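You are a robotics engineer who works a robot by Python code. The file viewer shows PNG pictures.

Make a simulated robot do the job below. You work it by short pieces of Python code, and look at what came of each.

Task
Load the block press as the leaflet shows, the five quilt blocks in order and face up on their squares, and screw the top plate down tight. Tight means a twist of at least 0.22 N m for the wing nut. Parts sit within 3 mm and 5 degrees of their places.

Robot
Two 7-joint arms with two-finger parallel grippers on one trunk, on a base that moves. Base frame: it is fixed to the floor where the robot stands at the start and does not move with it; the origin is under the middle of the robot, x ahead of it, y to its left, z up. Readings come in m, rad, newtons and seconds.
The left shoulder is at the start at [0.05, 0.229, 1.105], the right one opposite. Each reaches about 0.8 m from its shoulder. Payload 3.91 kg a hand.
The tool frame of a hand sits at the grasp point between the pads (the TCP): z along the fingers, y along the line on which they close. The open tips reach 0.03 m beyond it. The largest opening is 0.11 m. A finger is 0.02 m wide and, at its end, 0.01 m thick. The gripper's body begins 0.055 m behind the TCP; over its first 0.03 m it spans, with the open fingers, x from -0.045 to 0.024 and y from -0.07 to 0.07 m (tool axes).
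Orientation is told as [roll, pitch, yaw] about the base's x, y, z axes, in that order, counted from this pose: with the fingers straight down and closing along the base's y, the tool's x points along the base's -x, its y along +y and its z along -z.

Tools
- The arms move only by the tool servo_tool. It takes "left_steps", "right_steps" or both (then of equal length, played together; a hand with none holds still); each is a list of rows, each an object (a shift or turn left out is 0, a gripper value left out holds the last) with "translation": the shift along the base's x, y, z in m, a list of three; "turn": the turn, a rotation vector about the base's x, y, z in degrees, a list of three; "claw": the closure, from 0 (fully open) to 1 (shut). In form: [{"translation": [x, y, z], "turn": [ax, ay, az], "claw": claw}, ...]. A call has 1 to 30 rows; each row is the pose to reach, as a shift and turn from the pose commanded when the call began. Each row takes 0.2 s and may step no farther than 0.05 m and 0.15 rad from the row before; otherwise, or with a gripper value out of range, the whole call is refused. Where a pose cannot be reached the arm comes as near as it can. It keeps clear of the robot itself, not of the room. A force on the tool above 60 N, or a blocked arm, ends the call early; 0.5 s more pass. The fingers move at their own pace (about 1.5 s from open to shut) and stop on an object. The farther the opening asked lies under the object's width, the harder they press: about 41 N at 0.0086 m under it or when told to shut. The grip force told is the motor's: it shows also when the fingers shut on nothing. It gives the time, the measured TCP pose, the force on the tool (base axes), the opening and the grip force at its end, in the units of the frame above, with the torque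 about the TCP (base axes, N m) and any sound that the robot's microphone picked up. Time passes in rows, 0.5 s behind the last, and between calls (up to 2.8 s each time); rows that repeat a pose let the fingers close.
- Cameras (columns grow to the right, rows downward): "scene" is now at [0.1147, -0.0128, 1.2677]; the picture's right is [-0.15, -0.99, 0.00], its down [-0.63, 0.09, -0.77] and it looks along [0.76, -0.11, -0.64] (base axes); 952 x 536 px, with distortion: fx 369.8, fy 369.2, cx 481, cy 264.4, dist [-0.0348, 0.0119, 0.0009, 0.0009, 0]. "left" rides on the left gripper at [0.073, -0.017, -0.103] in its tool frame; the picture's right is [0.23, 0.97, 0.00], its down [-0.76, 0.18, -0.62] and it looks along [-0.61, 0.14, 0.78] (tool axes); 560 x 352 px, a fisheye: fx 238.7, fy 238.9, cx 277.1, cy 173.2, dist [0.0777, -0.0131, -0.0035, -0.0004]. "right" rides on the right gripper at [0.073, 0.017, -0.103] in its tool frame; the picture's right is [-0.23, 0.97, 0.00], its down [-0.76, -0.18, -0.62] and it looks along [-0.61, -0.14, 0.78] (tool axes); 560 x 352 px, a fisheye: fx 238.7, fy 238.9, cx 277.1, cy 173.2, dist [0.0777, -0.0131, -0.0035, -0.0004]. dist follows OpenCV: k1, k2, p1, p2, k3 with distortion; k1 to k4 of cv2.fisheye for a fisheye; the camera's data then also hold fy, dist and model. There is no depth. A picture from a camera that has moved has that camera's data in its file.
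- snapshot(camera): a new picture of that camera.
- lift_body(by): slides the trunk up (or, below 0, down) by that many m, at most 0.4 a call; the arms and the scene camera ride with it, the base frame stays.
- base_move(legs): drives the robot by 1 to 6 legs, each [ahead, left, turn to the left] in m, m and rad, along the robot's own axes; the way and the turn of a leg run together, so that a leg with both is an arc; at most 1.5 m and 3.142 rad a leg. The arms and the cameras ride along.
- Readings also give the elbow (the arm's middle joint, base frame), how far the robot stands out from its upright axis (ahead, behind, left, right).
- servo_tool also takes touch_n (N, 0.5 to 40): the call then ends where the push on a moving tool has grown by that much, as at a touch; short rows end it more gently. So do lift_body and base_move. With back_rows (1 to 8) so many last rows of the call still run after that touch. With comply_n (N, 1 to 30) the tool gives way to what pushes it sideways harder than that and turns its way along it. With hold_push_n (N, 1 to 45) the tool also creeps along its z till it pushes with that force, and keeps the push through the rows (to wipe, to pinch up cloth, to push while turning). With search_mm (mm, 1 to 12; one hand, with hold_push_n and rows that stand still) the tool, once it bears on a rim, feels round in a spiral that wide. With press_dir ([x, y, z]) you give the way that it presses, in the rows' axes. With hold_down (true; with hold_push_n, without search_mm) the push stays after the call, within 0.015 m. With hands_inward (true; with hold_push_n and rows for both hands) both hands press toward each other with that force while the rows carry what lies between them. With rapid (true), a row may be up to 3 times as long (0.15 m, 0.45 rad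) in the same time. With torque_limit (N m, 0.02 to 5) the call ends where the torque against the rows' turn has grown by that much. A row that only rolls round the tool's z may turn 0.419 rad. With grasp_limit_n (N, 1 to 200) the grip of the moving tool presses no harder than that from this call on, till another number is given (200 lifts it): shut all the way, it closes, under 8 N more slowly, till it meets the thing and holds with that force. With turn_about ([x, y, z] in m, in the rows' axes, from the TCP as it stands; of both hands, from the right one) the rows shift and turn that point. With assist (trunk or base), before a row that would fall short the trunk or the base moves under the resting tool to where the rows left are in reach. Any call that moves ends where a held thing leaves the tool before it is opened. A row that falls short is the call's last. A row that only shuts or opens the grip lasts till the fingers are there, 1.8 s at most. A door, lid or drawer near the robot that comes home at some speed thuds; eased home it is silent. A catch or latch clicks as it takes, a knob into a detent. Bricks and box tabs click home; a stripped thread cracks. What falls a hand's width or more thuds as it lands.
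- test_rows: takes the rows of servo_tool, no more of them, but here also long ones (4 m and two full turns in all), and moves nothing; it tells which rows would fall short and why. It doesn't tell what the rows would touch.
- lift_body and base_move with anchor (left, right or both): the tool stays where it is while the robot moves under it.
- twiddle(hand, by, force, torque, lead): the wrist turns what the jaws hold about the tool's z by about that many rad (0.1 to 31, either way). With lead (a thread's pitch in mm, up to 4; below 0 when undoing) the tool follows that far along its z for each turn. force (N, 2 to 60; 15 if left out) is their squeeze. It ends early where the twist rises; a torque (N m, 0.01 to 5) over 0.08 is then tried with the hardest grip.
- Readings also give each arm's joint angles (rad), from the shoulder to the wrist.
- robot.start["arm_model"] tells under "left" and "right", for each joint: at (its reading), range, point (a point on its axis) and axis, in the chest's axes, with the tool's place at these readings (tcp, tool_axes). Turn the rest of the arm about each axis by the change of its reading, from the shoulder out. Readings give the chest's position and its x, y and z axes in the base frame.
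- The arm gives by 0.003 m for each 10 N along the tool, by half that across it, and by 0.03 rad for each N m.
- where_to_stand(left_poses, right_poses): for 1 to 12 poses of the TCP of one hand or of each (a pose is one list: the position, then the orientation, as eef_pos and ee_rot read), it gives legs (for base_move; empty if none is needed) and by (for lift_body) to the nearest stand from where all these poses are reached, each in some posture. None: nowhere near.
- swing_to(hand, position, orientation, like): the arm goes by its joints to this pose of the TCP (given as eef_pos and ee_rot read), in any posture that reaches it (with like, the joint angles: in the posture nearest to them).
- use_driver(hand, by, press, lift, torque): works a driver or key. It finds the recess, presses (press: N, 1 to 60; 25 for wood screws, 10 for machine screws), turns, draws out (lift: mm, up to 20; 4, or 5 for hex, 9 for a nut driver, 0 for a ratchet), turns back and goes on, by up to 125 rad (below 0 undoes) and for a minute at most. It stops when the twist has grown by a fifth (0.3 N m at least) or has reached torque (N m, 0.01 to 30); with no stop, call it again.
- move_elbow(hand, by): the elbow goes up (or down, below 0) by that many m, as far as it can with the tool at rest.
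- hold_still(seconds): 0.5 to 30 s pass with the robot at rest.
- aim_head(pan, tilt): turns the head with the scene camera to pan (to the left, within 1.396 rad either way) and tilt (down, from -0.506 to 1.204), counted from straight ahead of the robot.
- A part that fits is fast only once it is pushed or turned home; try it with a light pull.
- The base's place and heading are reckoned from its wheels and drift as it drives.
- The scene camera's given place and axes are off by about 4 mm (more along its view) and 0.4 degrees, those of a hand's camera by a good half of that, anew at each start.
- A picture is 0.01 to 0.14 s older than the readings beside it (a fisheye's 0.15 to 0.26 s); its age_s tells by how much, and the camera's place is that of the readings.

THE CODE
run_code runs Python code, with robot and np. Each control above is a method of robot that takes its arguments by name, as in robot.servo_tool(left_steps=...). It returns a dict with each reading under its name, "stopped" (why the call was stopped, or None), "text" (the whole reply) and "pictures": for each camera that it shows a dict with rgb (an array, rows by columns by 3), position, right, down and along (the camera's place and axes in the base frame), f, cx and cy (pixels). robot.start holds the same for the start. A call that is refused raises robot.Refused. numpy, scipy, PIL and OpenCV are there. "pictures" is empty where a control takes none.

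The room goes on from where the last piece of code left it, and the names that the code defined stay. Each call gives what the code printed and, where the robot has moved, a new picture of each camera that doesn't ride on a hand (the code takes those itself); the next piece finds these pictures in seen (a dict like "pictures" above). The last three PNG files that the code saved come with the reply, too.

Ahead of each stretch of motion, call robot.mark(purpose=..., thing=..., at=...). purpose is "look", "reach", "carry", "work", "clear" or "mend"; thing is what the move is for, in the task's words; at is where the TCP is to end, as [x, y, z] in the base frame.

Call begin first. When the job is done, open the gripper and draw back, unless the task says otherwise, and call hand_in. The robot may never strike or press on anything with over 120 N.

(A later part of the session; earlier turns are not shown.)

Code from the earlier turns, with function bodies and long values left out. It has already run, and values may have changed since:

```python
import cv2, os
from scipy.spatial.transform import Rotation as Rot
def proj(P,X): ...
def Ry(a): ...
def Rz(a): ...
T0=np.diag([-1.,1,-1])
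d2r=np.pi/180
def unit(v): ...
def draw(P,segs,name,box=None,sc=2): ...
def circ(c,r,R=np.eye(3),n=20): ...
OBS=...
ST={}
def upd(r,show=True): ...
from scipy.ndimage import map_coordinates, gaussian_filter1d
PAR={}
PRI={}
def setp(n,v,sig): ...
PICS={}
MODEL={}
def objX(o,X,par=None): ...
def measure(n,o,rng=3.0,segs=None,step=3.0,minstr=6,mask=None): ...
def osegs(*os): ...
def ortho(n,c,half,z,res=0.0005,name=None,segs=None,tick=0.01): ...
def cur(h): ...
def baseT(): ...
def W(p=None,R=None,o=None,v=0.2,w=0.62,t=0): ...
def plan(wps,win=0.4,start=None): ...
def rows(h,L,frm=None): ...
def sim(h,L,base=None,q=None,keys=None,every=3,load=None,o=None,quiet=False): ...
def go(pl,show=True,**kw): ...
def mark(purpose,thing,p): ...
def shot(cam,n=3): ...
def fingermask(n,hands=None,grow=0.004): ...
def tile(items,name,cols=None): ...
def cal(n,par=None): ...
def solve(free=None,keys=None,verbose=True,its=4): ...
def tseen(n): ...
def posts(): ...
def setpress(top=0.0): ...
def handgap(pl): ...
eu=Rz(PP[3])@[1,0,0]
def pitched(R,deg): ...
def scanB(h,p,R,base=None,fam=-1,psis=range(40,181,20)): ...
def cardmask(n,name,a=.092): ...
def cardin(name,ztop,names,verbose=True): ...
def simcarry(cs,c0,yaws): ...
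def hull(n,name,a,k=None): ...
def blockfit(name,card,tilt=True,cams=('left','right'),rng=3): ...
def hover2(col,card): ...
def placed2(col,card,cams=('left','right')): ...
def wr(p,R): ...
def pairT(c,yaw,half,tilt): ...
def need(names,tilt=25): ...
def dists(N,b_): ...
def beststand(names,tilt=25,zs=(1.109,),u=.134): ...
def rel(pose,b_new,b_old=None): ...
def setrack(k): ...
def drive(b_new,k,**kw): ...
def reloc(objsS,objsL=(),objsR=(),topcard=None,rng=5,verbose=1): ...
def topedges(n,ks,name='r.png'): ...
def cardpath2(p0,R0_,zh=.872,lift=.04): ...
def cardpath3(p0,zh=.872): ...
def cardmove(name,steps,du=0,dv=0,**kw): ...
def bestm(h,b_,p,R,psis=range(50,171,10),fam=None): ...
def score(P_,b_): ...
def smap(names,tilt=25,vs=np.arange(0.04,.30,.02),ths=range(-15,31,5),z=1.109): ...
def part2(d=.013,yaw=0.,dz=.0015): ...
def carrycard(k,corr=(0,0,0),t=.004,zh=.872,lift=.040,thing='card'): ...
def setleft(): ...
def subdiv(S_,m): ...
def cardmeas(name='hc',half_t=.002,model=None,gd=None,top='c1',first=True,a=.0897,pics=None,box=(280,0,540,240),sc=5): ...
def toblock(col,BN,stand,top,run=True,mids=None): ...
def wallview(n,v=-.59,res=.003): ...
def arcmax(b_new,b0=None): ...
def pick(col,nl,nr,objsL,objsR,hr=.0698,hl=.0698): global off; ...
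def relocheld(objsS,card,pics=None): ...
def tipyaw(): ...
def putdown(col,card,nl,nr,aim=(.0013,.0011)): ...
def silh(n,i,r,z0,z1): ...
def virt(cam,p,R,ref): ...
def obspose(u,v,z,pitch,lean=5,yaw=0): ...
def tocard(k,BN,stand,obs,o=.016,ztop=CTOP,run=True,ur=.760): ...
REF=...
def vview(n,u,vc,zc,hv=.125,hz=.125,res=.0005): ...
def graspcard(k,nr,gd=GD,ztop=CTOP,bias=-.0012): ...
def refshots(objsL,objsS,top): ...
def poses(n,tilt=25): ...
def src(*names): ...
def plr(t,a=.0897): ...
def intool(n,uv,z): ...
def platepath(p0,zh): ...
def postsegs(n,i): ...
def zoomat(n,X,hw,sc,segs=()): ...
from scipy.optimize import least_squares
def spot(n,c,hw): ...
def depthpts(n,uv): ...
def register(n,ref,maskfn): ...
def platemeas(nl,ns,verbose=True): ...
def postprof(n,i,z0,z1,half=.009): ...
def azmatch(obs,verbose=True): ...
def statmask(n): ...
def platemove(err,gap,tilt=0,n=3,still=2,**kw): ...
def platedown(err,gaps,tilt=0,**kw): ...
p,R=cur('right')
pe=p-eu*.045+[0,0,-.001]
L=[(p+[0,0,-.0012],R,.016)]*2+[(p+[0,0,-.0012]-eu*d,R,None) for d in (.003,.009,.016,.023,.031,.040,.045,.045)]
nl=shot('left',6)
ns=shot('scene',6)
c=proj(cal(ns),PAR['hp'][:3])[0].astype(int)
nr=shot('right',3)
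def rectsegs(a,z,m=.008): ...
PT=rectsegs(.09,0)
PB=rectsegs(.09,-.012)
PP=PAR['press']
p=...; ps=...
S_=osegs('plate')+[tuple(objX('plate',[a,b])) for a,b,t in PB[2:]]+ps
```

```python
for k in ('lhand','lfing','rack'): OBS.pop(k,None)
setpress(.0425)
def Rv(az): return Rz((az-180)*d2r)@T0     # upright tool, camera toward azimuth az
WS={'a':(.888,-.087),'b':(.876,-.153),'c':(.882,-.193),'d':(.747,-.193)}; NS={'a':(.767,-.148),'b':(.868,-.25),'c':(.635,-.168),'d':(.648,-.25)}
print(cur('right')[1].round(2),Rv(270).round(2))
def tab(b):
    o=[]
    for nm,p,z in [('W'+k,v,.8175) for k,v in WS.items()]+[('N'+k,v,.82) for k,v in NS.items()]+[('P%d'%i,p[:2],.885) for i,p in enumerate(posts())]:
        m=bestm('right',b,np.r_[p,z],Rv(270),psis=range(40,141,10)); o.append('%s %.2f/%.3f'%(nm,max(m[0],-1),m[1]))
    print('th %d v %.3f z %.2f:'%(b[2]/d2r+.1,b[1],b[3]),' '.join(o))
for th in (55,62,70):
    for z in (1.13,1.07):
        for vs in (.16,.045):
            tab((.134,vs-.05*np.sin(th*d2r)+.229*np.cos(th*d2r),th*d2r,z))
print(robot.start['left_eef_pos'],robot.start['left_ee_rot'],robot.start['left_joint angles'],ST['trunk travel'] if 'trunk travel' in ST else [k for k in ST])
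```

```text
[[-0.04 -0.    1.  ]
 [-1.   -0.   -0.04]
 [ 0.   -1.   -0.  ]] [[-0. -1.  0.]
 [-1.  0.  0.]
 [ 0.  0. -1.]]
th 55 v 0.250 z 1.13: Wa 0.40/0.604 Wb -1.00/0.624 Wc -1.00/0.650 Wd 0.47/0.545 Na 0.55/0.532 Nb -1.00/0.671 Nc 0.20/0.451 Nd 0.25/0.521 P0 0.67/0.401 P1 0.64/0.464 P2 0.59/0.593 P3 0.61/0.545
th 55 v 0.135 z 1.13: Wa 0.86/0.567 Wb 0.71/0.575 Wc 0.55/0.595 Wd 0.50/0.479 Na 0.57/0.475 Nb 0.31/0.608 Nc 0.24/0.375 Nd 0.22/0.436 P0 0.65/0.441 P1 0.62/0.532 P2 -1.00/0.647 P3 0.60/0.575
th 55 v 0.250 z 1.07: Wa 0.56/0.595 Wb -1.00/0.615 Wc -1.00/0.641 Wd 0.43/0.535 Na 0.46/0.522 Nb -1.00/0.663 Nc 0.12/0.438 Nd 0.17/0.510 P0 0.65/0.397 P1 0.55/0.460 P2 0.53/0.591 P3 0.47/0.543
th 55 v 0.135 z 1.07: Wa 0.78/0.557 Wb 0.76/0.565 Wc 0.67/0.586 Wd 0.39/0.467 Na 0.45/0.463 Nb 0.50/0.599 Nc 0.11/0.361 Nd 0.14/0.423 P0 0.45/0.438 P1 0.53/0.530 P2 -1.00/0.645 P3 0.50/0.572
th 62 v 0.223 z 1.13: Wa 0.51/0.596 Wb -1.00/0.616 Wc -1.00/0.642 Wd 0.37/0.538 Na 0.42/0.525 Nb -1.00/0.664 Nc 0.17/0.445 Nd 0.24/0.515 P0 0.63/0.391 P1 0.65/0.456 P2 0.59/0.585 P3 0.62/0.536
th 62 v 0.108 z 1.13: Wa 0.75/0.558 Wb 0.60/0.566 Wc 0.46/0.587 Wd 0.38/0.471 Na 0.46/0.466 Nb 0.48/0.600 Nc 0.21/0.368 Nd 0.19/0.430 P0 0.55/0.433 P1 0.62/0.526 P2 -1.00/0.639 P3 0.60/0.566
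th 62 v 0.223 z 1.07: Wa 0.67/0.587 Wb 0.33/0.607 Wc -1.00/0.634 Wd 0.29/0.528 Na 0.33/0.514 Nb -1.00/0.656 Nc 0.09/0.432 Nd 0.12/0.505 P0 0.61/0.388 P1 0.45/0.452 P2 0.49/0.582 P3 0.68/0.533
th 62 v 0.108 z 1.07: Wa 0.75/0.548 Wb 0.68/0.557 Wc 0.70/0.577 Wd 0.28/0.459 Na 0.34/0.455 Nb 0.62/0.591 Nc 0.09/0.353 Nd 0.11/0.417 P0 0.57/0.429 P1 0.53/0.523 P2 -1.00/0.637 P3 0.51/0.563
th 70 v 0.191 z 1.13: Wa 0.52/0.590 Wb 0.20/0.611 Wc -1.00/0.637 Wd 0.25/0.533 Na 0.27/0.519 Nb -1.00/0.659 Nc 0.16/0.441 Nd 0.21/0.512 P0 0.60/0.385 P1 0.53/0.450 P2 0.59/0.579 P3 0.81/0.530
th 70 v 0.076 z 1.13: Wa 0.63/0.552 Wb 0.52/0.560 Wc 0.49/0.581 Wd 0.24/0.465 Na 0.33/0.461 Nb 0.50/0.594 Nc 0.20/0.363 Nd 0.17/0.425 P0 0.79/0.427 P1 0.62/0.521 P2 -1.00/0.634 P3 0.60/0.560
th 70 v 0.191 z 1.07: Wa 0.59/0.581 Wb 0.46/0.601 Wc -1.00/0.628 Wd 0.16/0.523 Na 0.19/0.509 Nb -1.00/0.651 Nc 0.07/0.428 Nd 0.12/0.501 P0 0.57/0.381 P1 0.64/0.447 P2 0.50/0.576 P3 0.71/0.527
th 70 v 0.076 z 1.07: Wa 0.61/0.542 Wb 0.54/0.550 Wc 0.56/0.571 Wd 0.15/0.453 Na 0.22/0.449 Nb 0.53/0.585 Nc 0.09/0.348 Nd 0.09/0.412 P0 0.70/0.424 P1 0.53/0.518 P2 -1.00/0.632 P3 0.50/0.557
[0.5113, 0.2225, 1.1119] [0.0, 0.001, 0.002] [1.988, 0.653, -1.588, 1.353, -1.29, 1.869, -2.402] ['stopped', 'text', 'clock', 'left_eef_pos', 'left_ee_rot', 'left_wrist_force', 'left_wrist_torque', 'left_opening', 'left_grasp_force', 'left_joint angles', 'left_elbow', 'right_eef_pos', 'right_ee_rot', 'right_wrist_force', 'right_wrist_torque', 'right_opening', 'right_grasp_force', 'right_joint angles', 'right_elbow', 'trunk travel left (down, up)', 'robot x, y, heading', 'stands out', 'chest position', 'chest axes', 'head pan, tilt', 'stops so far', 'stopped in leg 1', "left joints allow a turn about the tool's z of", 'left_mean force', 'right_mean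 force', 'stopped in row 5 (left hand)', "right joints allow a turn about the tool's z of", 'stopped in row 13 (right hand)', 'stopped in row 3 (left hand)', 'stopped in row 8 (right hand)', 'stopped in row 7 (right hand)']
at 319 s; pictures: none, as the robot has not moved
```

```python
print(robot.start['stands out'],ST['stands out'],ST['trunk travel left (down, up)'])
b0=baseT()
def inbase(p,R,b=None):
    b=b or baseT(); M=Rz(b[2]); return M@np.array([p[0],p[1],0])+[b[0],b[1],p[2]],M@R
PARK=([.36,.27,1.0],obspose(0,0,0,22,0)[1])
pk=inbase(*PARK); print(pk[0])
pR,RR=cur('right'); pL,RL_=cur('left')
RDY=(np.array([.845,-.075,.905]),Rv(270))
pl=plan({'right':[W(pR+[0,-.02,.05],Rot.from_rotvec([0,.35,0]).as_matrix()@RR,v=.15),W([.715,.16,.935],Ry(-35*d2r)@Rv(270),o=.034),W(*RDY),W(t=.2)],
         'left':[W(pL+[-.06,-.02,.02],v=.15),W([.48,.50,.985],Rz(15*d2r)@obspose(0,0,0,30,0)[1]),W(*pk),W()]})
qr=sim('right',pl['right']); ql=sim('left',pl['left']); print(min(handgap(pl)))
print(robot.test_rows(**{h+'_steps':rows(h,pl[h]) for h in pl})['text'])
SB=(.134,.222,61*d2r,1.11); SA=(.134,.102,61*d2r,1.11); print(arcmax(SB)); tab(SB); tab(SA)
```

```text
[0.558, 0.295, 0.464, 0.494] [0.677, 0.295, 0.295, 0.42] [-0.35, 0.153]
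[0.2594 0.6313 1.    ]
   0 [0.675 0.33  0.851] [ 1.    0.52 -1.76  1.69 -0.38 -1.97  0.42] psi 94 d 0.435 dq 0.17
   3 [0.677 0.306 0.894] [ 0.92  0.68 -1.4   1.98 -0.16 -1.91  0.15] psi 106 d 0.367 dq 0.12
   6 [0.699 0.221 0.919] [ 0.96  1.05 -1.19  2.19  0.39 -1.72  0.07] psi 100 d 0.314 dq 0.20
   9 [0.731 0.131 0.931] [ 1.11  1.4  -1.19  2.11  0.94 -1.43 -0.19] psi 91 d 0.336 dq 0.17
   12 [0.789 0.027 0.918] [ 1.05  1.52 -1.12  1.72  1.34 -1.33 -0.71] psi 88 d 0.429 dq 0.18
   15 [ 0.84  -0.065  0.906] [ 1.33  1.41 -1.39  1.13  1.55 -1.48 -1.2 ] psi 88 d 0.537 dq 0.18
   17 [ 0.845 -0.075  0.905] [ 1.35  1.38 -1.41  1.05  1.56 -1.5  -1.26] psi 88 d 0.548 dq 0.00
right 18 rows; margin 0.04 dmax 0.548 {'leaf': (0.243, 0), 'wall': (0.088, 17), 'rwall': (0.349, 12), 'table': (0.011, 0), 'press': (0.009, 0), 'post0': (0.036, 5), 'post1': (0.066, 0), 'post2': (0.188, 0), 'post3': (0.158, 7), 'rails': (0.061, 13)}
   0 [0.729 0.478 0.937] [ 1.45 -0.12 -1.51  0.8  -1.86  0.85  0.36] psi 97 d 0.578 dq 0.08
   3 [0.669 0.463 0.955] [ 1.46  0.09 -1.5   1.26 -2.03  0.98  0.67] psi 97 d 0.516 dq 0.15
   6 [0.558 0.484 0.973] [ 1.48  0.35 -1.46  1.75 -2.1   1.27  0.97] psi 97 d 0.421 dq 0.15
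   9 [0.452 0.516 0.987] [ 1.49  0.6  -1.41  2.1  -2.03  1.49  1.15] psi 97 d 0.338 dq 0.10
   12 [0.355 0.574 0.993] [ 1.48  0.95 -1.34  2.33 -1.91  1.56  1.19] psi 97 d 0.278 dq 0.12
   15 [0.268 0.626 0.999] [ 1.43  1.3  -1.23  2.44 -1.78  1.56  1.1 ] psi 97 d 0.248 dq 0.09
   17 [0.259 0.631 1.   ] [ 1.42  1.34 -1.21  2.44 -1.77  1.56  1.09] psi 97 d 0.247 dq 0.00
left 18 rows; margin 0.07 dmax 0.578 {'leaf': (0.136, 12), 'wall': (0.235, 0), 'rwall': (0.942, 0), 'table': (0.122, 0), 'press': (0.081, 0), 'post0': (0.211, 2), 'post1': (0.084, 0), 'post2': (0.164, 0), 'post3': (0.261, 0), 'rails': (0.363, 0)}
0.081
every row is in reach
0.13507100447248335
th 61 v 0.222 z 1.11: Wa 0.49/0.591 Wb 0.18/0.611 Wc -1.00/0.637 Wd 0.36/0.531 Na 0.41/0.518 Nb -1.00/0.658 Nc 0.15/0.437 Nd 0.20/0.508 P0 0.63/0.392 P1 0.61/0.457 P2 0.56/0.586 P3 0.54/0.536
th 61 v 0.102 z 1.11: Wa 0.83/0.553 Wb 0.73/0.560 Wc 0.63/0.580 Wd 0.37/0.462 Na 0.44/0.459 Nb 0.53/0.592 Nc 0.16/0.357 Nd 0.17/0.418 P0 0.50/0.437 P1 0.59/0.532 P2 -1.00/0.645 P3 0.57/0.569
at 319 s; pictures: scene
```

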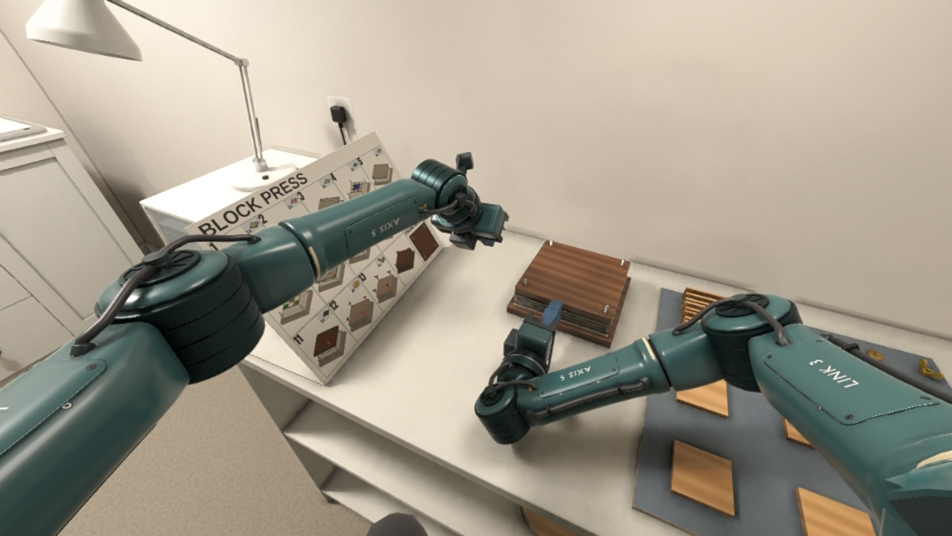

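```python
PARK=([.42,.25,1.0],obspose(0,0,0,22,0)[1]); pk=inbase(*PARK)
RDY=(np.array([.872,-.085,.885]),Rv(270))
pl=plan({'right':[W(pR+[0,-.02,.05],Rot.from_rotvec([0,.35,0]).as_matrix()@RR,v=.15),W([.72,.16,.935],Ry(-35*d2r)@Rv(270),o=.034),W(*RDY),W(t=.1)],
         'left':[W(pL+[-.06,-.02,.02],v=.15),W([.50,.51,.985],Rz(15*d2r)@obspose(0,0,0,30,0)[1]),W(*pk),W()]})
qr=sim('right',pl['right'],quiet=True); ql=sim('left',pl['left'],quiet=True)
tx=robot.test_rows(**{h+'_steps':rows(h,pl[h]) for h in pl})['text']; print(tx)
if 'every row' in tx:
    mark('reach','washer',[*WS['a'],.8175]); r=go(pl,show=False)
    if not r['stopped']:
        r=drive(SB,12,anchor='right')
        r=upd(robot.aim_head(pan=-1.12,tilt=.70),False)
        ns=shot('scene',4); nr=shot('right',4)
        draw(cal(ns),osegs('plate','riser'),'a.png',None,1.5); draw(cal(nr),[s for k in WS for s in circ([*WS[k],.7895],.0112)],'r.png',None,2)
```

```text
right 18 rows; margin 0.04 dmax 0.578 {'leaf': (0.243, 0), 'wall': (0.061, 17), 'rwall': (0.355, 12), 'table': (0.011, 0), 'press': (0.009, 0), 'post0': (0.034, 5), 'post1': (0.066, 0), 'post2': (0.188, 0), 'post3': (0.155, 7), 'rails': (0.046, 14)}
left 18 rows; margin 0.28 dmax 0.578 {'leaf': (0.102, 13), 'wall': (0.235, 0), 'rwall': (0.942, 0), 'table': (0.122, 0), 'press': (0.081, 0), 'post0': (0.211, 2), 'post1': (0.084, 0), 'post2': (0.164, 0), 'post3': (0.261, 0), 'rails': (0.363, 0)}
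every row is in reach
leg [0.0184 0.0153 0.4187]
t 327.6 stopped: None base [0.1643, 0.2058, 0.952] chest z 1.1346
  left [0.2025 0.6958 1.0003] [   0.4   22.  -125.9] F [0.5, 1.3, 0.6] T [0.04, -0.01, 0.02] open 0.0 grip 32.4 
     q [1.667, 1.162, -1.529, 2.232, -1.794, 1.461, 1.075] psi 92
  right [ 0.858  -0.1834  0.8849] [-0.1  0.1 83.8] F [0.4, -0.8, 0.2] T [-0.04, -0.01, -0.02] open 0.0339 grip 0.0 
     q [1.136, 1.883, -1.737, 0.864, 2.068, -1.234, -1.63] psi 56
  >> stops so far: 2
base T [0.1354 0.2224 1.064  1.1346]
at 329 s; pictures: scene, a.png, r.png
```

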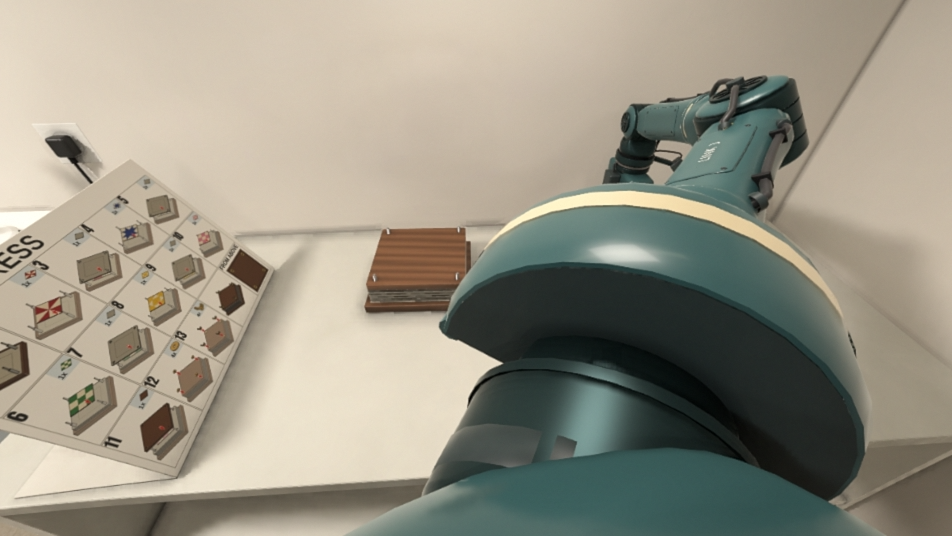

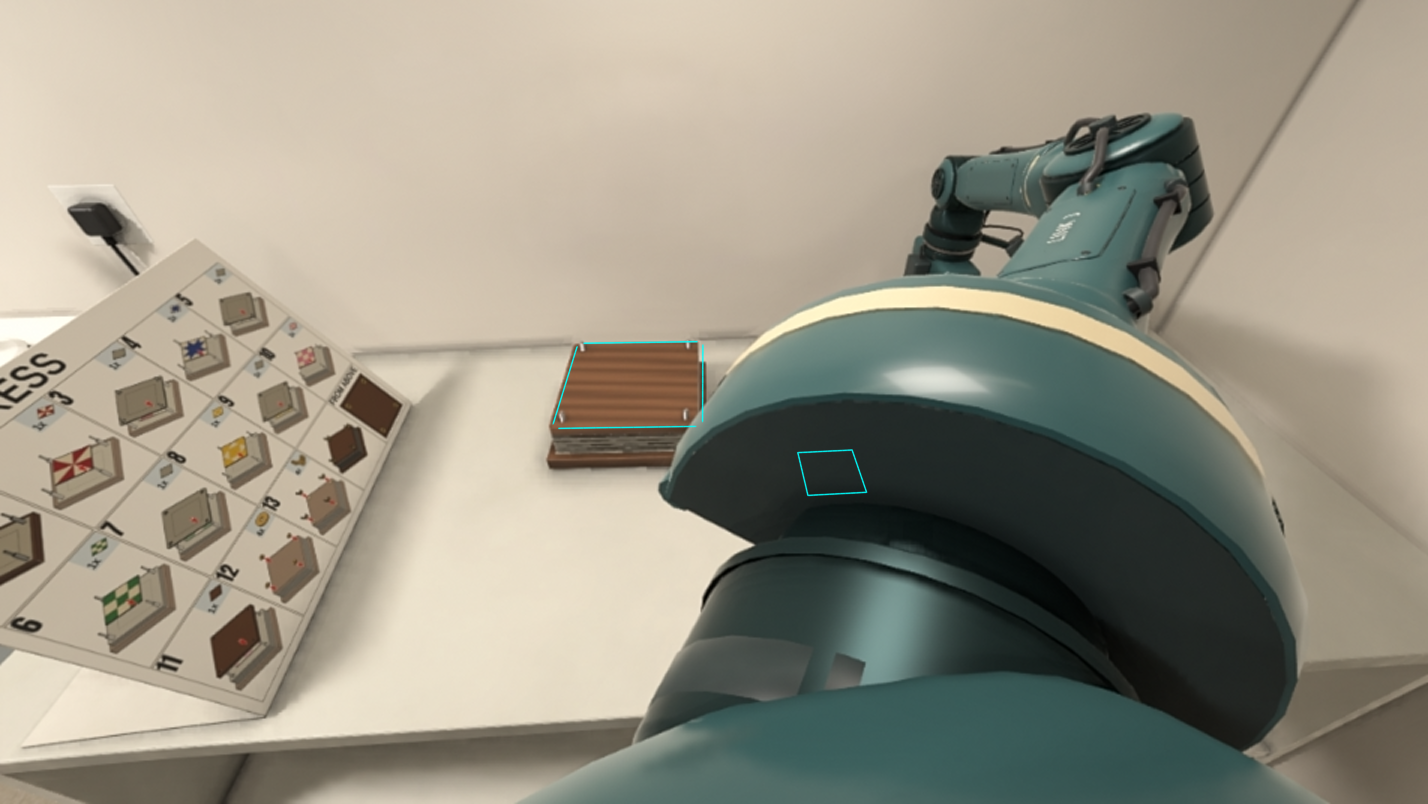

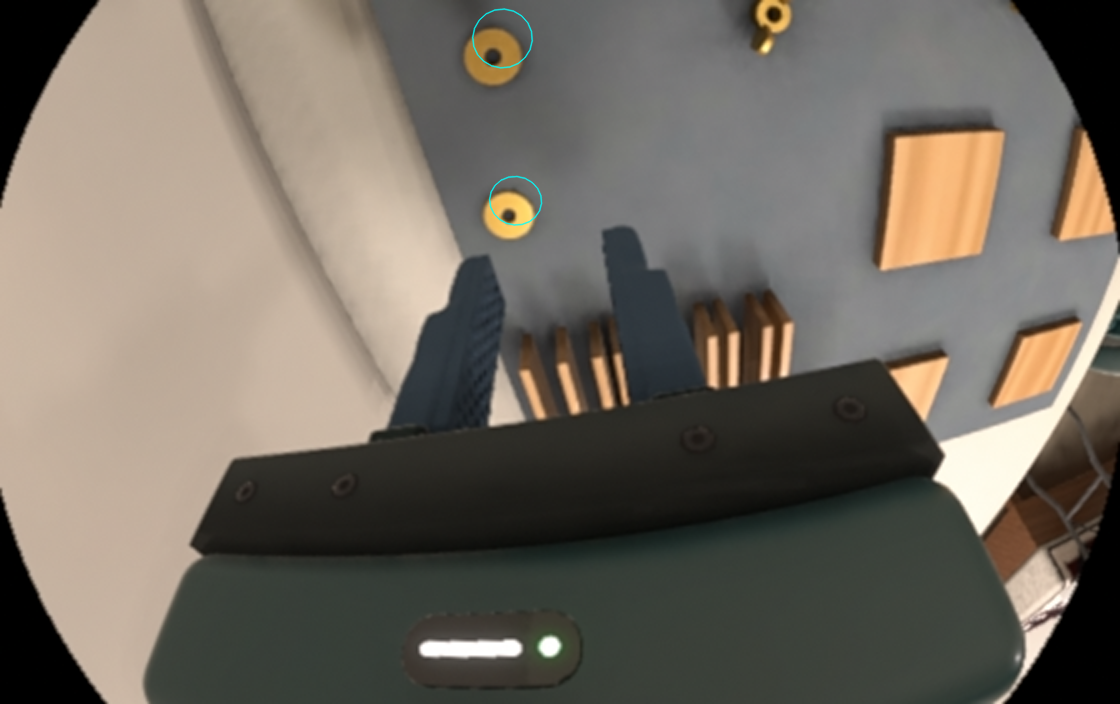

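```python
fingermask(ns); fingermask(nr)
m=PICS[ns]['mask']; m[:,470:]=1; m[275:,447:]=1
for it in range(4):
    measure(ns,'plate',(5,3,2,1.5)[it],segs=subdiv(PT,2),mask=m,minstr=5); solve(['st12','e_'+ns],verbose=it==3)
print(np.round(baseT(),4))
def circfit(n,c,z,r,rng=.003,mask=None,sign=-1,chan=lambda im:im[...,0]-im[...,2],its=3,minstr=8,fixr=False,angs=None):
    """edge of a flat ring at height z; sign -1: chan falls outward"""
    P=cal(n); im=chan(P['rgb']); c=np.array(c[:2],float); A=np.linspace(0,2*np.pi,48,endpoint=False) if angs is None else angs; U=np.c_[np.cos(A),np.sin(A)]
    for it in range(its):
        ds=np.linspace(-rng,rng,61); X=c+U[:,None]*(r+ds)[None,:,None]; uv=proj(P,np.c_[X.reshape(-1,2),np.full(X.size//2,z)])
        V=map_coordinates(im,[uv[:,1],uv[:,0]],order=3,mode='nearest').reshape(len(A),-1); G=sign*gaussian_filter1d(V,2,axis=1,order=1,mode='nearest'); pts=[]
        for a,g in enumerate(G):
            i=g[4:-4].argmax()+4; q=uv[a*61+i]
            if g[i]*.001/(ds[1]-ds[0])<minstr or not(2<q[0]<im.shape[1]-3 and 2<q[1]<im.shape[0]-3) or (mask is not None and mask[int(q[1]),int(q[0])]): continue
            w=np.maximum(g-.5*g[i],0)*(np.abs(np.arange(61)-i)<.0011/(ds[1]-ds[0])); pts.append(c+U[a]*(r+(w*ds).sum()/w.sum()))
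        pts=np.array(pts)
        if len(pts)<6: return None
        s=least_squares(lambda x:np.r_[(np.linalg.norm(pts-x[:2],axis=1)-x[2])/.00015,(x[2]-r)/(1e-6 if fixr else 1)],np.r_[c,r],loss='cauchy',x_scale=.001); c,r=s.x[:2],s.x[2]; rng=max(.0015,rng*.6)
    return c,r,len(pts),np.median(np.abs(s.fun[:-1]))*.15
def findwasher(n,guess,z=.7885,win=.02):
    P=cal(n); res=.0005; im=ortho(n,guess,win+.012,z,res,tick=0).astype(float); y=im[...,0]-im[...,2]
    g=np.arange(-28,29)*res; rr=np.hypot(*np.meshgrid(g,g)); K=((rr<.0105)&(rr>.004))*1.; K/=K.sum(); K2=((rr>.012)&(rr<.014)|(rr<.0025))*1.; K-=K2/K2.sum()
    s=cv2.filter2D(y,-1,K); s[:24]=s[-24:]=-99; s[:,:24]=s[:,-24:]=-99; iy,ix=np.unravel_index(s.argmax(),s.shape)
    c=np.array([guess[0]+win+.012-iy*res,guess[1]+win+.012-ix*res]); o=circfit(n,c,z,.011); h=circfit(n,o[0],z,.0032,.0018,sign=1)
    print('washer',o[0].round(4),'r %.4f n %d rms %.2f'%o[1:],'hole',h and (h[0].round(4),round(h[1],4),h[2]),'score %.0f'%s.max()); return o[0]
wa=findwasher(nr,WS['a']); wb=findwasher(nr,WS['b'])
print(tseen(nr)[0],cur('right')[0])
tile([zoomat(nr,[*wa,.7885],20,14,circ([*wa,.7885],.011)),zoomat(nr,[*wb,.7885],20,14),],'b.png')
draw(cal(nr),[],'r.png',(360,0,410,40),16)
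```

```text
st12 [-0.0021 -0.0007 -0.0081] +- [0.0013 0.0028 0.004 ]
e_S193 [-0.      0.     -0.0002 -0.0003  0.     -0.0001] +- [0.0007 0.0007 0.0006 0.0014]
{}
[0.1347 0.2241 1.0552 1.1346]
washer [ 0.8895 -0.0859] r 0.0110 n 48 rms 0.04 hole (array([ 0.8897, -0.0859]), np.float64(0.0028), 48) score 129
washer [ 0.8776 -0.1521] r 0.0109 n 48 rms 0.03 hole (array([ 0.8775, -0.1522]), np.float64(0.0031), 48) score 103
[ 0.8685 -0.0902  0.884 ] [ 0.8693 -0.0902  0.8844]
at 329 s; pictures: b.png, r.png
```

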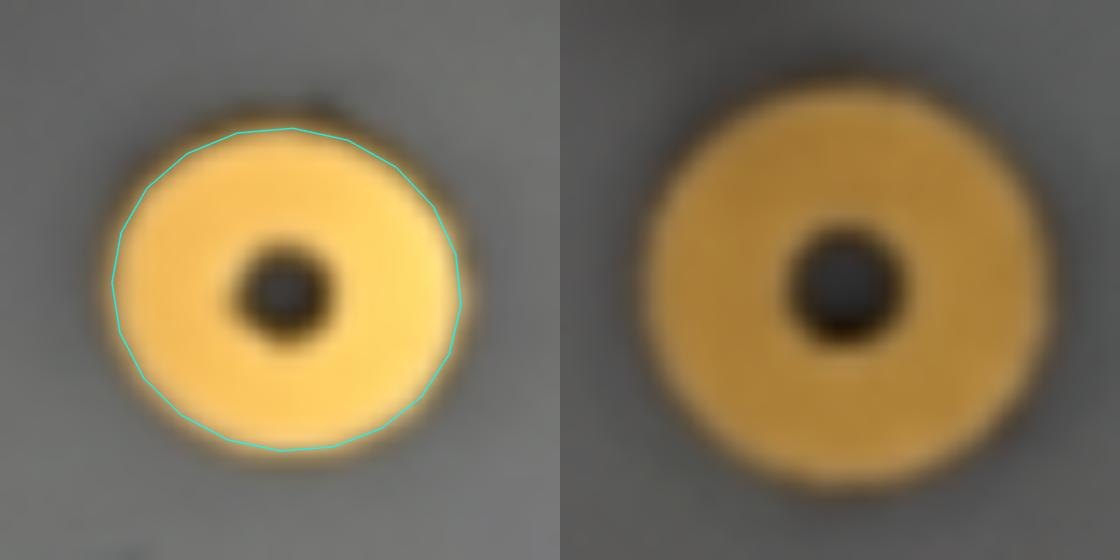

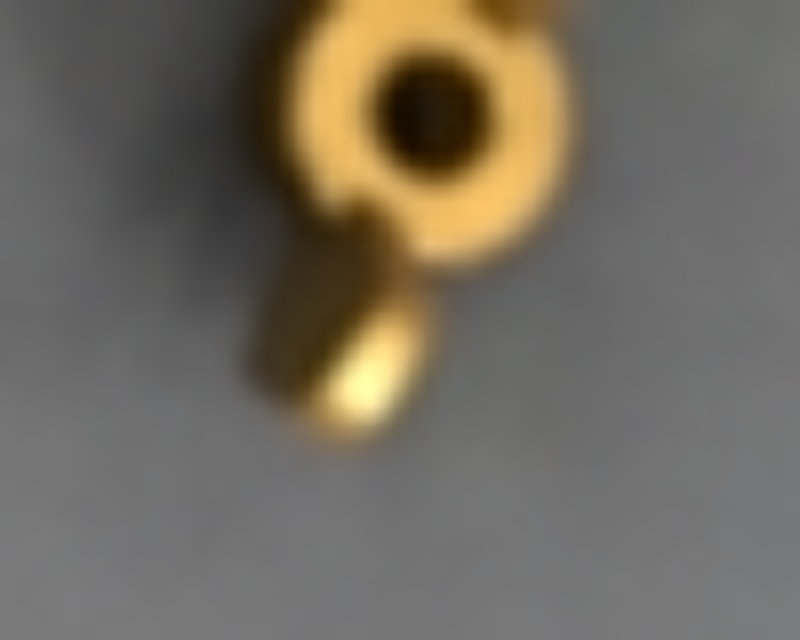

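```python
def toolD(n): return tseen(n)[0]-cur('right')[0]
D=toolD(nr); g=np.r_[wa,.7875+.030]-D
print(bestm('right',baseT(),g,Rv(270),psis=range(40,141,10)))
pl=plan({'right':[W(g+[0,0,.03],Rv(270),v=.12),W(g+[0,0,.0045],v=.08),W(t=.2)]},win=.3); sim('right',pl['right'],quiet=True)
tx=robot.test_rows(right_steps=rows('right',pl['right']))['text']; print(tx)
if 'every row' in tx:
    mark('reach','washer',g); r=go(pl); nr=shot('right',4); fingermask(nr)
    wa2=findwasher(nr,wa); pt,Rt=tseen(nr); print('washer in tool',(Rt.T@(np.r_[wa2,.7885]-pt)).round(4),'tool tilt',np.degrees(Rt[:2,2]).round(2))
    draw(cal(nr),circ([*wa2,.7885],.011),'r.png',(200,70,360,220),6)
```

```text
(np.float64(0.5271036593532368), np.float64(0.5971731564686443), 110, array([-0.5272,  1.2222,  0.8342,  0.562 ,  1.178 , -1.4613, -1.7259]))
right 6 rows; margin 0.38 dmax 0.596 {'leaf': (0.523, 5), 'wall': (0.043, 5), 'rwall': (0.402, 0), 'table': (0.006, 5), 'press': (0.284, 5), 'post0': (0.31, 5), 'post1': (0.43, 4), 'post2': (0.445, 4), 'post3': (0.3, 4), 'rails': (0.06, 2)}
every row is in reach
t 330.6 stopped: None base [0.1643, 0.2058, 0.952] chest z 1.1346
  left [0.2023 0.6959 1.0002] [   0.4   22.  -125.9] F [0.5, 0.2, 0.5] T [-0.01, 0.03, -0.01] open 0.0 grip 31.9 
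     q [1.667, 1.162, -1.529, 2.232, -1.794, 1.461, 1.075] psi 92
  right [ 0.8795 -0.1834  0.822 ] [-0.1  0.1 83.8] F [0.7, 1.6, 0.0] T [0.0, -0.03, 0.0] open 0.0339 grip 0.1 
     q [1.203, 1.628, -2.215, 0.548, 2.515, -1.133, -1.829] psi 33
  >> right joints allow a turn about the tool's z of: [4.712, -1.047]
  >> stops so far: 2
washer [ 0.8908 -0.0849] r 0.0110 n 48 rms 0.02 hole (array([ 0.8908, -0.0849]), np.float64(0.0031), 48) score 129
washer in tool [-0.001   0.0002  0.0333] tool tilt [ 0.07 -0.18]
at 331 s; pictures: scene, r.png
```

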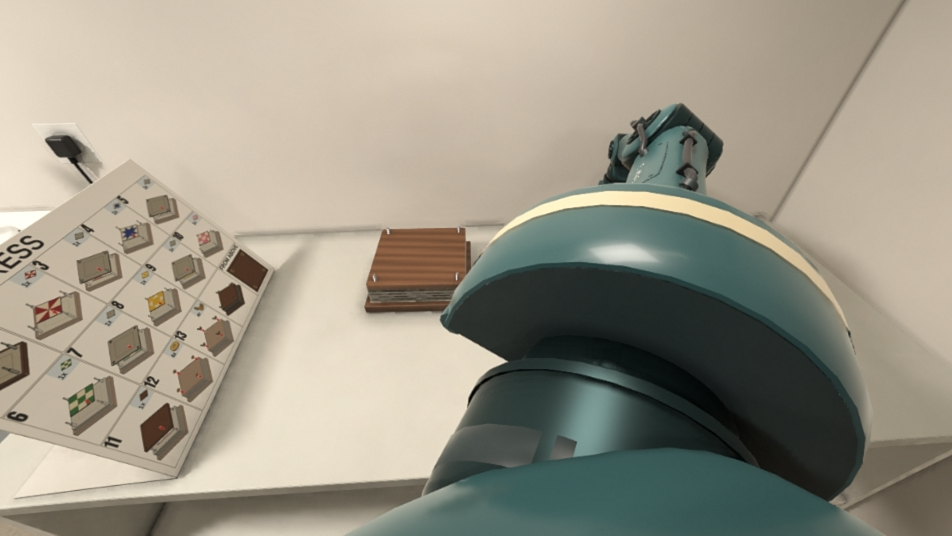

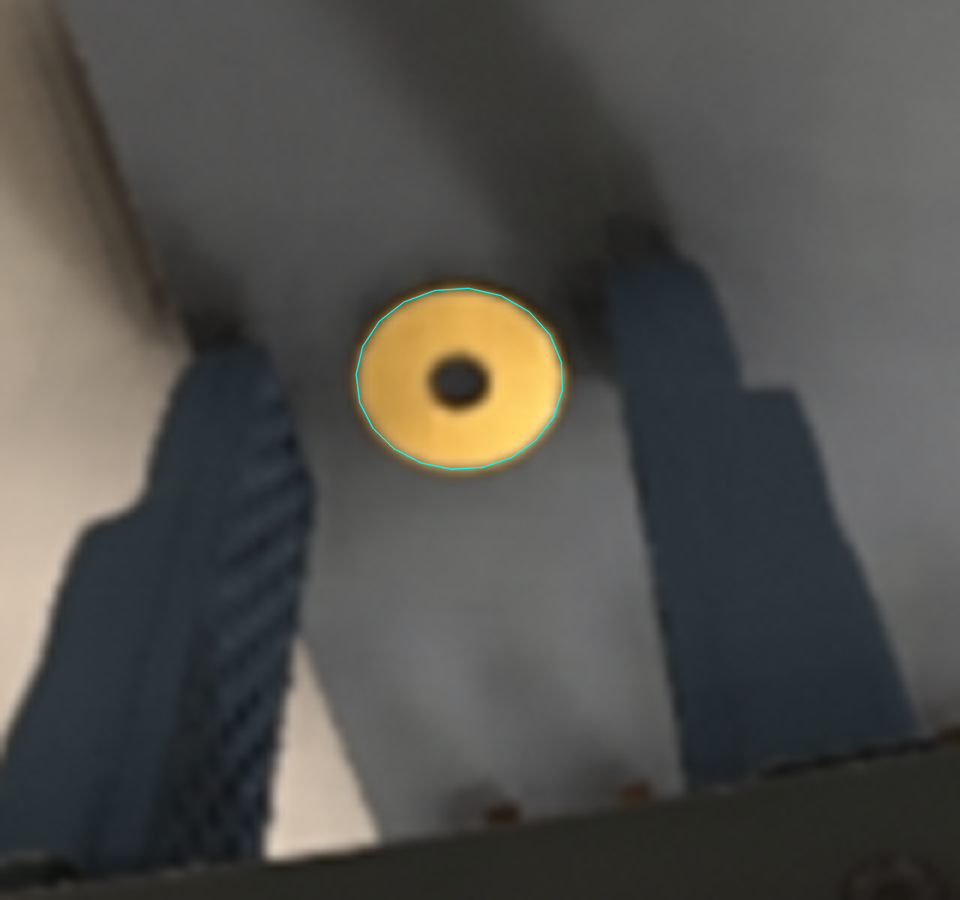

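```python
def steps(ds,o=None,R=None):
    p,R0_=cur('right'); return [(p+np.array(d,float),R0_ if R is None else R,o) for d in ds]
def brief(r=None):
    p,R=cur('right'); print('t',ST['clock'],p.round(4),'tilt',np.degrees(R[:2,2]).round(2),'F',ST['right_wrist_force'],'T',ST['right_wrist_torque'],'open',ST['right_opening'],'grip',ST['right_grasp_force'],'|',ST['stopped'],[l for l in ST['text'].split('\n') if l.startswith(('right_mean','sound','heard')) or 'sound' in l or 'click' in l or 'thud' in l])
r=go({'right':steps([(0,.001,-z) for z in (.0015,.003,.004,.005,.006,.007,.008)])},show=False,touch_n=2.5); brief(); print(r['text'])
```

```text
t 332.2 stopped: stopped in row 5 (right hand): the force on the tool changed by as much as was asked; the commanded pose now lies on the row's line, as far along as the tool got base [0.1643, 0.2058, 0.952] chest z 1.1346
  left [0.2024 0.6959 1.0002] [   0.4   22.  -125.9] F [0.9, -0.5, -0.4] T [-0.01, 0.0, 0.02] open 0.0 grip 32.6 
     q [1.667, 1.162, -1.529, 2.232, -1.794, 1.461, 1.075] psi 92
  right [ 0.8796 -0.1812  0.8182] [-0.1  0.1 83.8] F [-0.3, 0.0, 0.0] T [0.02, 0.03, 0.03] open 0.0339 grip 0.1 
     q [1.197, 1.623, -2.229, 0.555, 2.532, -1.121, -1.829] psi 32
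  >> right joints allow a turn about the tool's z of: [4.712, -1.047]
  >> stops so far: 2
  >> stopped in row 5 (right hand): the force on the tool changed by as much as was asked; the commanded pose now lies on the row's line, as far along as the tool got
t 332.2 [ 0.8902 -0.086   0.8182] tilt [ 0.11 -0.06] F [-0.3, 0.0, 0.0] T [0.02, 0.03, 0.03] open 0.0339 grip 0.1 | stopped in row 5 (right hand): the force on the tool changed by as much as was asked; the commanded pose now lies on the row's line, as far along as the tool got []
clock: 332.2
left_eef_pos: [0.2024, 0.6959, 1.0002]
left_ee_rot: [0.007, 0.384, -2.198]
left_wrist_force: [0.9, -0.5, -0.4]
left_wrist_torque: [-0.01, 0.0, 0.02]
left_opening: 0.0
left_grasp_force: 32.6
left_joint angles: [1.667, 1.162, -1.529, 2.232, -1.794, 1.461, 1.075]
left_elbow: [-0.1392, 0.6592, 1.1504]
right_eef_pos: [0.8796, -0.1812, 0.8182]
right_ee_rot: [-0.002, 0.001, 1.463]
right_wrist_force: [-0.3, 0.0, 0.0]
right_wrist_torque: [0.02, 0.03, 0.03]
right_opening: 0.0339
right_grasp_force: 0.1
right_joint angles: [1.197, 1.623, -2.229, 0.555, 2.532, -1.121, -1.829]
right_elbow: [0.6268, -0.0688, 1.1227]
right joints allow a turn about the tool's z of: [4.712, -1.047]
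trunk travel left (down, up): [-0.355, 0.148]
robot x, y, heading: [0.1643, 0.2058, 0.952]
stands out: [0.472, 0.295, 0.566, 0.871]
chest position: [0.1616, 0.2078, 1.1346]
chest axes: [[0.5832, 0.8123, 0.0], [-0.8123, 0.5832, 0.0], [0.0, 0.0, 1.0]]
head pan, tilt: [-1.122, 0.698]
stops so far: 2
stopped in row 5 (right hand): the force on the tool changed by as much as was asked; the commanded pose now lies on the row's line, as far along as the tool got
at 332 s; pictures: scene
```

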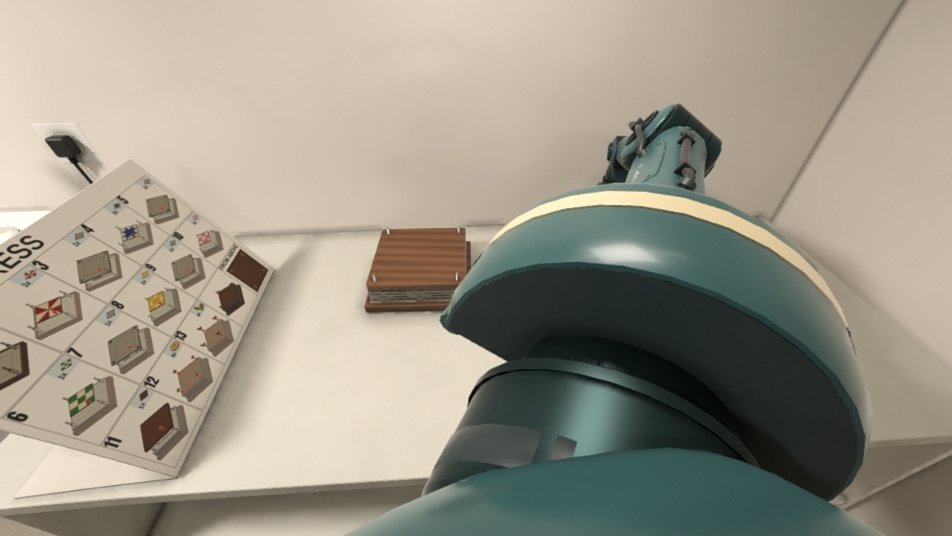

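```python
r=go({'right':steps([(0,0,-.0004)]*4,o=0.)},show=False,grasp_limit_n=25); brief()
nr=shot('right',4); fingermask(nr); wa3=findwasher(nr,wa2); pt,Rt=tseen(nr); print('washer in tool',(Rt.T@(np.r_[wa3,pt[2]-.029]-pt)).round(4))
draw(cal(nr),[],'r.png',(220,80,340,190),8)
```

```text
t 333.7 [ 0.8901 -0.0848  0.8172] tilt [ 0.11 -0.06] F [0.5, 0.2, 3.4] T [0.02, 0.0, -0.02] open 0.0197 grip 24.4 | None ['right_mean force: [0.17, -0.22, 2.58]']
washer [ 0.8895 -0.0864] r 0.0109 n 48 rms 0.05 hole (array([ 0.8895, -0.0864]), np.float64(0.0031), 48) score 106
washer in tool [ 0.0022 -0.      0.029 ]
at 334 s; pictures: scene, r.png
```

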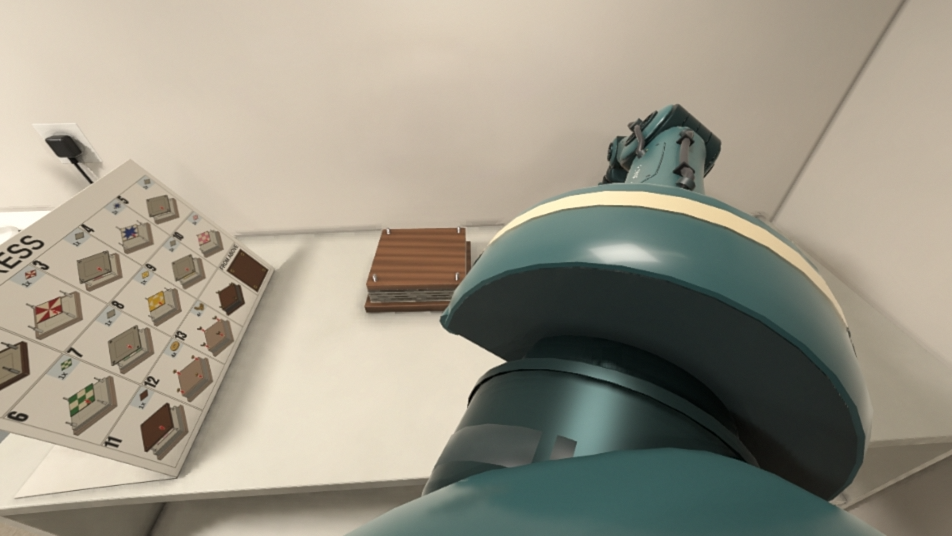

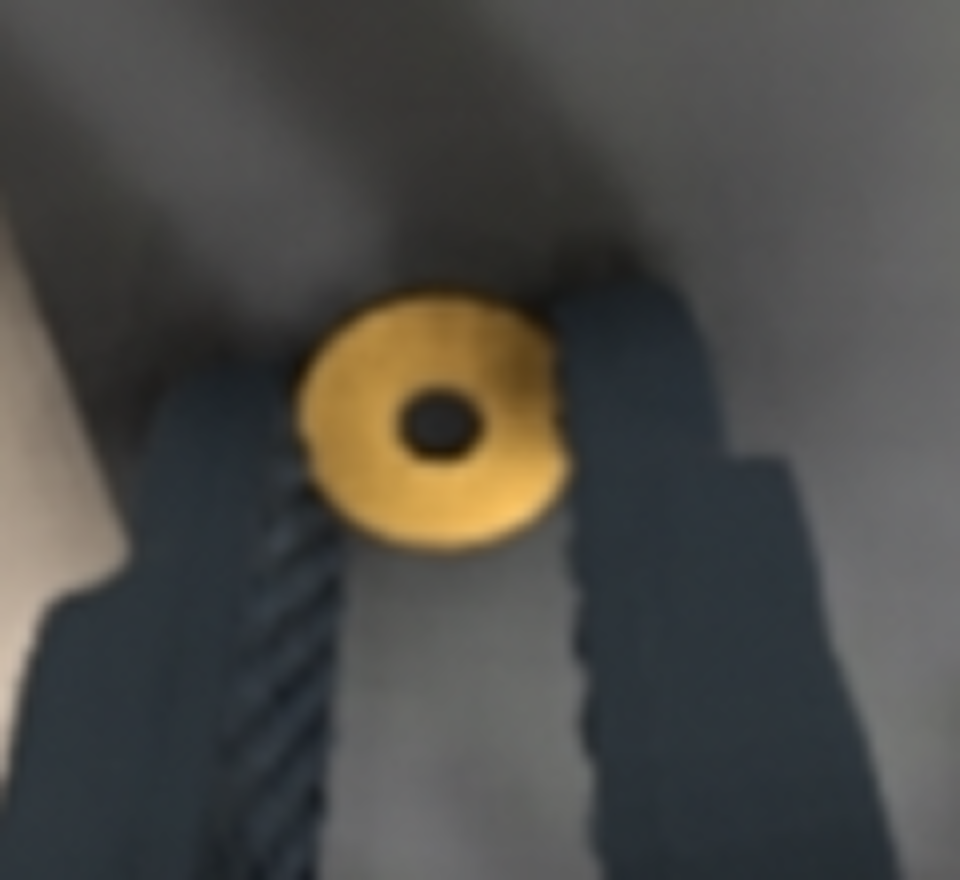

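```python
WT=np.array([.0022,0,.029]); ZP=PAR['press'][2]+.055
def carrypath(i,tip,short=.022,h=.008,az=270,zlift=None):
    p,R=cur('right'); Rn=Rv(az); e=posts()[i]*[1,1,0]+[0,0,ZP+h+tip]+short*Rn[:,0]
    zc=max(e[2]+.012,.905); mid=np.r_[p[:2]+unit((e-p)[:2])*.02,.875] 
    return plan({'right':[W(p+[0,0,.02],v=.1),W(mid,v=.18),W(np.r_[p[:2]+.45*(e-p)[:2],zc],Rn,v=.22),W(np.r_[e[:2]-unit((e-p)[:2])*.04,zc-.004],v=.22),W(e,v=.12),W(t=.25)]}),e
pl,e=carrypath(2,.030); sim('right',pl['right'])
tx=robot.test_rows(right_steps=rows('right',pl['right']))['text']; print(tx)
if 'every row' in tx:
    mark('carry','washer',np.r_[posts()[2][:2],.871]); r=go(pl); nr=shot('right',6); ns=shot('scene',4)
    draw(cal(nr),osegs('plate')+ps,'r.png',None,2)
```

```text
0 [ 0.89  -0.085  0.822] [ 1.27  1.65 -2.21  0.59  2.43 -1.13 -1.8 ] psi 37 d 0.596 dq 0.11
   3 [ 0.89  -0.036  0.879] [ 1.23  1.8  -1.69  0.88  1.93 -1.27 -1.49] psi 64 d 0.569 dq 0.17
   6 [0.891 0.089 0.9  ] [ 1.2   1.72 -1.46  1.12  1.73 -1.37 -1.13] psi 76 d 0.539 dq 0.11
   9 [0.891 0.214 0.903] [ 1.    1.48 -1.07  1.12  1.56 -1.49 -0.89] psi 88 d 0.538 dq 0.16
   12 [0.892 0.332 0.899] [ 1.19  1.16 -1.1   0.92  1.38 -1.58 -0.79] psi 100 d 0.564 dq 0.11
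   15 [0.892 0.373 0.891] [ 1.24  1.02 -1.1   0.78  1.32 -1.57 -0.8 ] psi 103 d 0.579 dq 0.01
   16 [0.892 0.373 0.891] [ 1.24  1.02 -1.1   0.78  1.32 -1.57 -0.8 ] psi 103 d 0.579 dq 0.00
right 17 rows; margin 0.35 dmax 0.596 {'leaf': (0.269, 15), 'wall': (0.041, 16), 'rwall': (0.406, 0), 'table': (0.006, 0), 'press': (0.019, 15), 'post0': (0.131, 10), 'post1': (0.125, 15), 'post2': (0.014, 15), 'post3': (0.02, 10), 'rails': (0.034, 3)}
every row is in reach
t 337.2 stopped: None base [0.1643, 0.2058, 0.952] chest z 1.1351
  left [0.2024 0.6958 1.0002] [   0.4   22.  -125.9] F [0.4, 0.1, 0.5] T [0.03, 0.0, 0.0] open 0.0 grip 31.7 
     q [1.665, 1.162, -1.529, 2.232, -1.796, 1.459, 1.075] psi 92
  right [0.9295 0.2742 0.8926] [-0.1  0.1 83.8] F [0.0, -1.3, 0.3] T [0.01, 0.04, -0.03] open 0.0195 grip 23.1 
     q [1.323, 1.037, -1.295, 0.777, 1.438, -1.525, -0.789] psi 96
  >> right joints allow a turn about the tool's z of: [3.665, -2.094]
  >> stops so far: 2
at 337 s; pictures: scene, r.png
```

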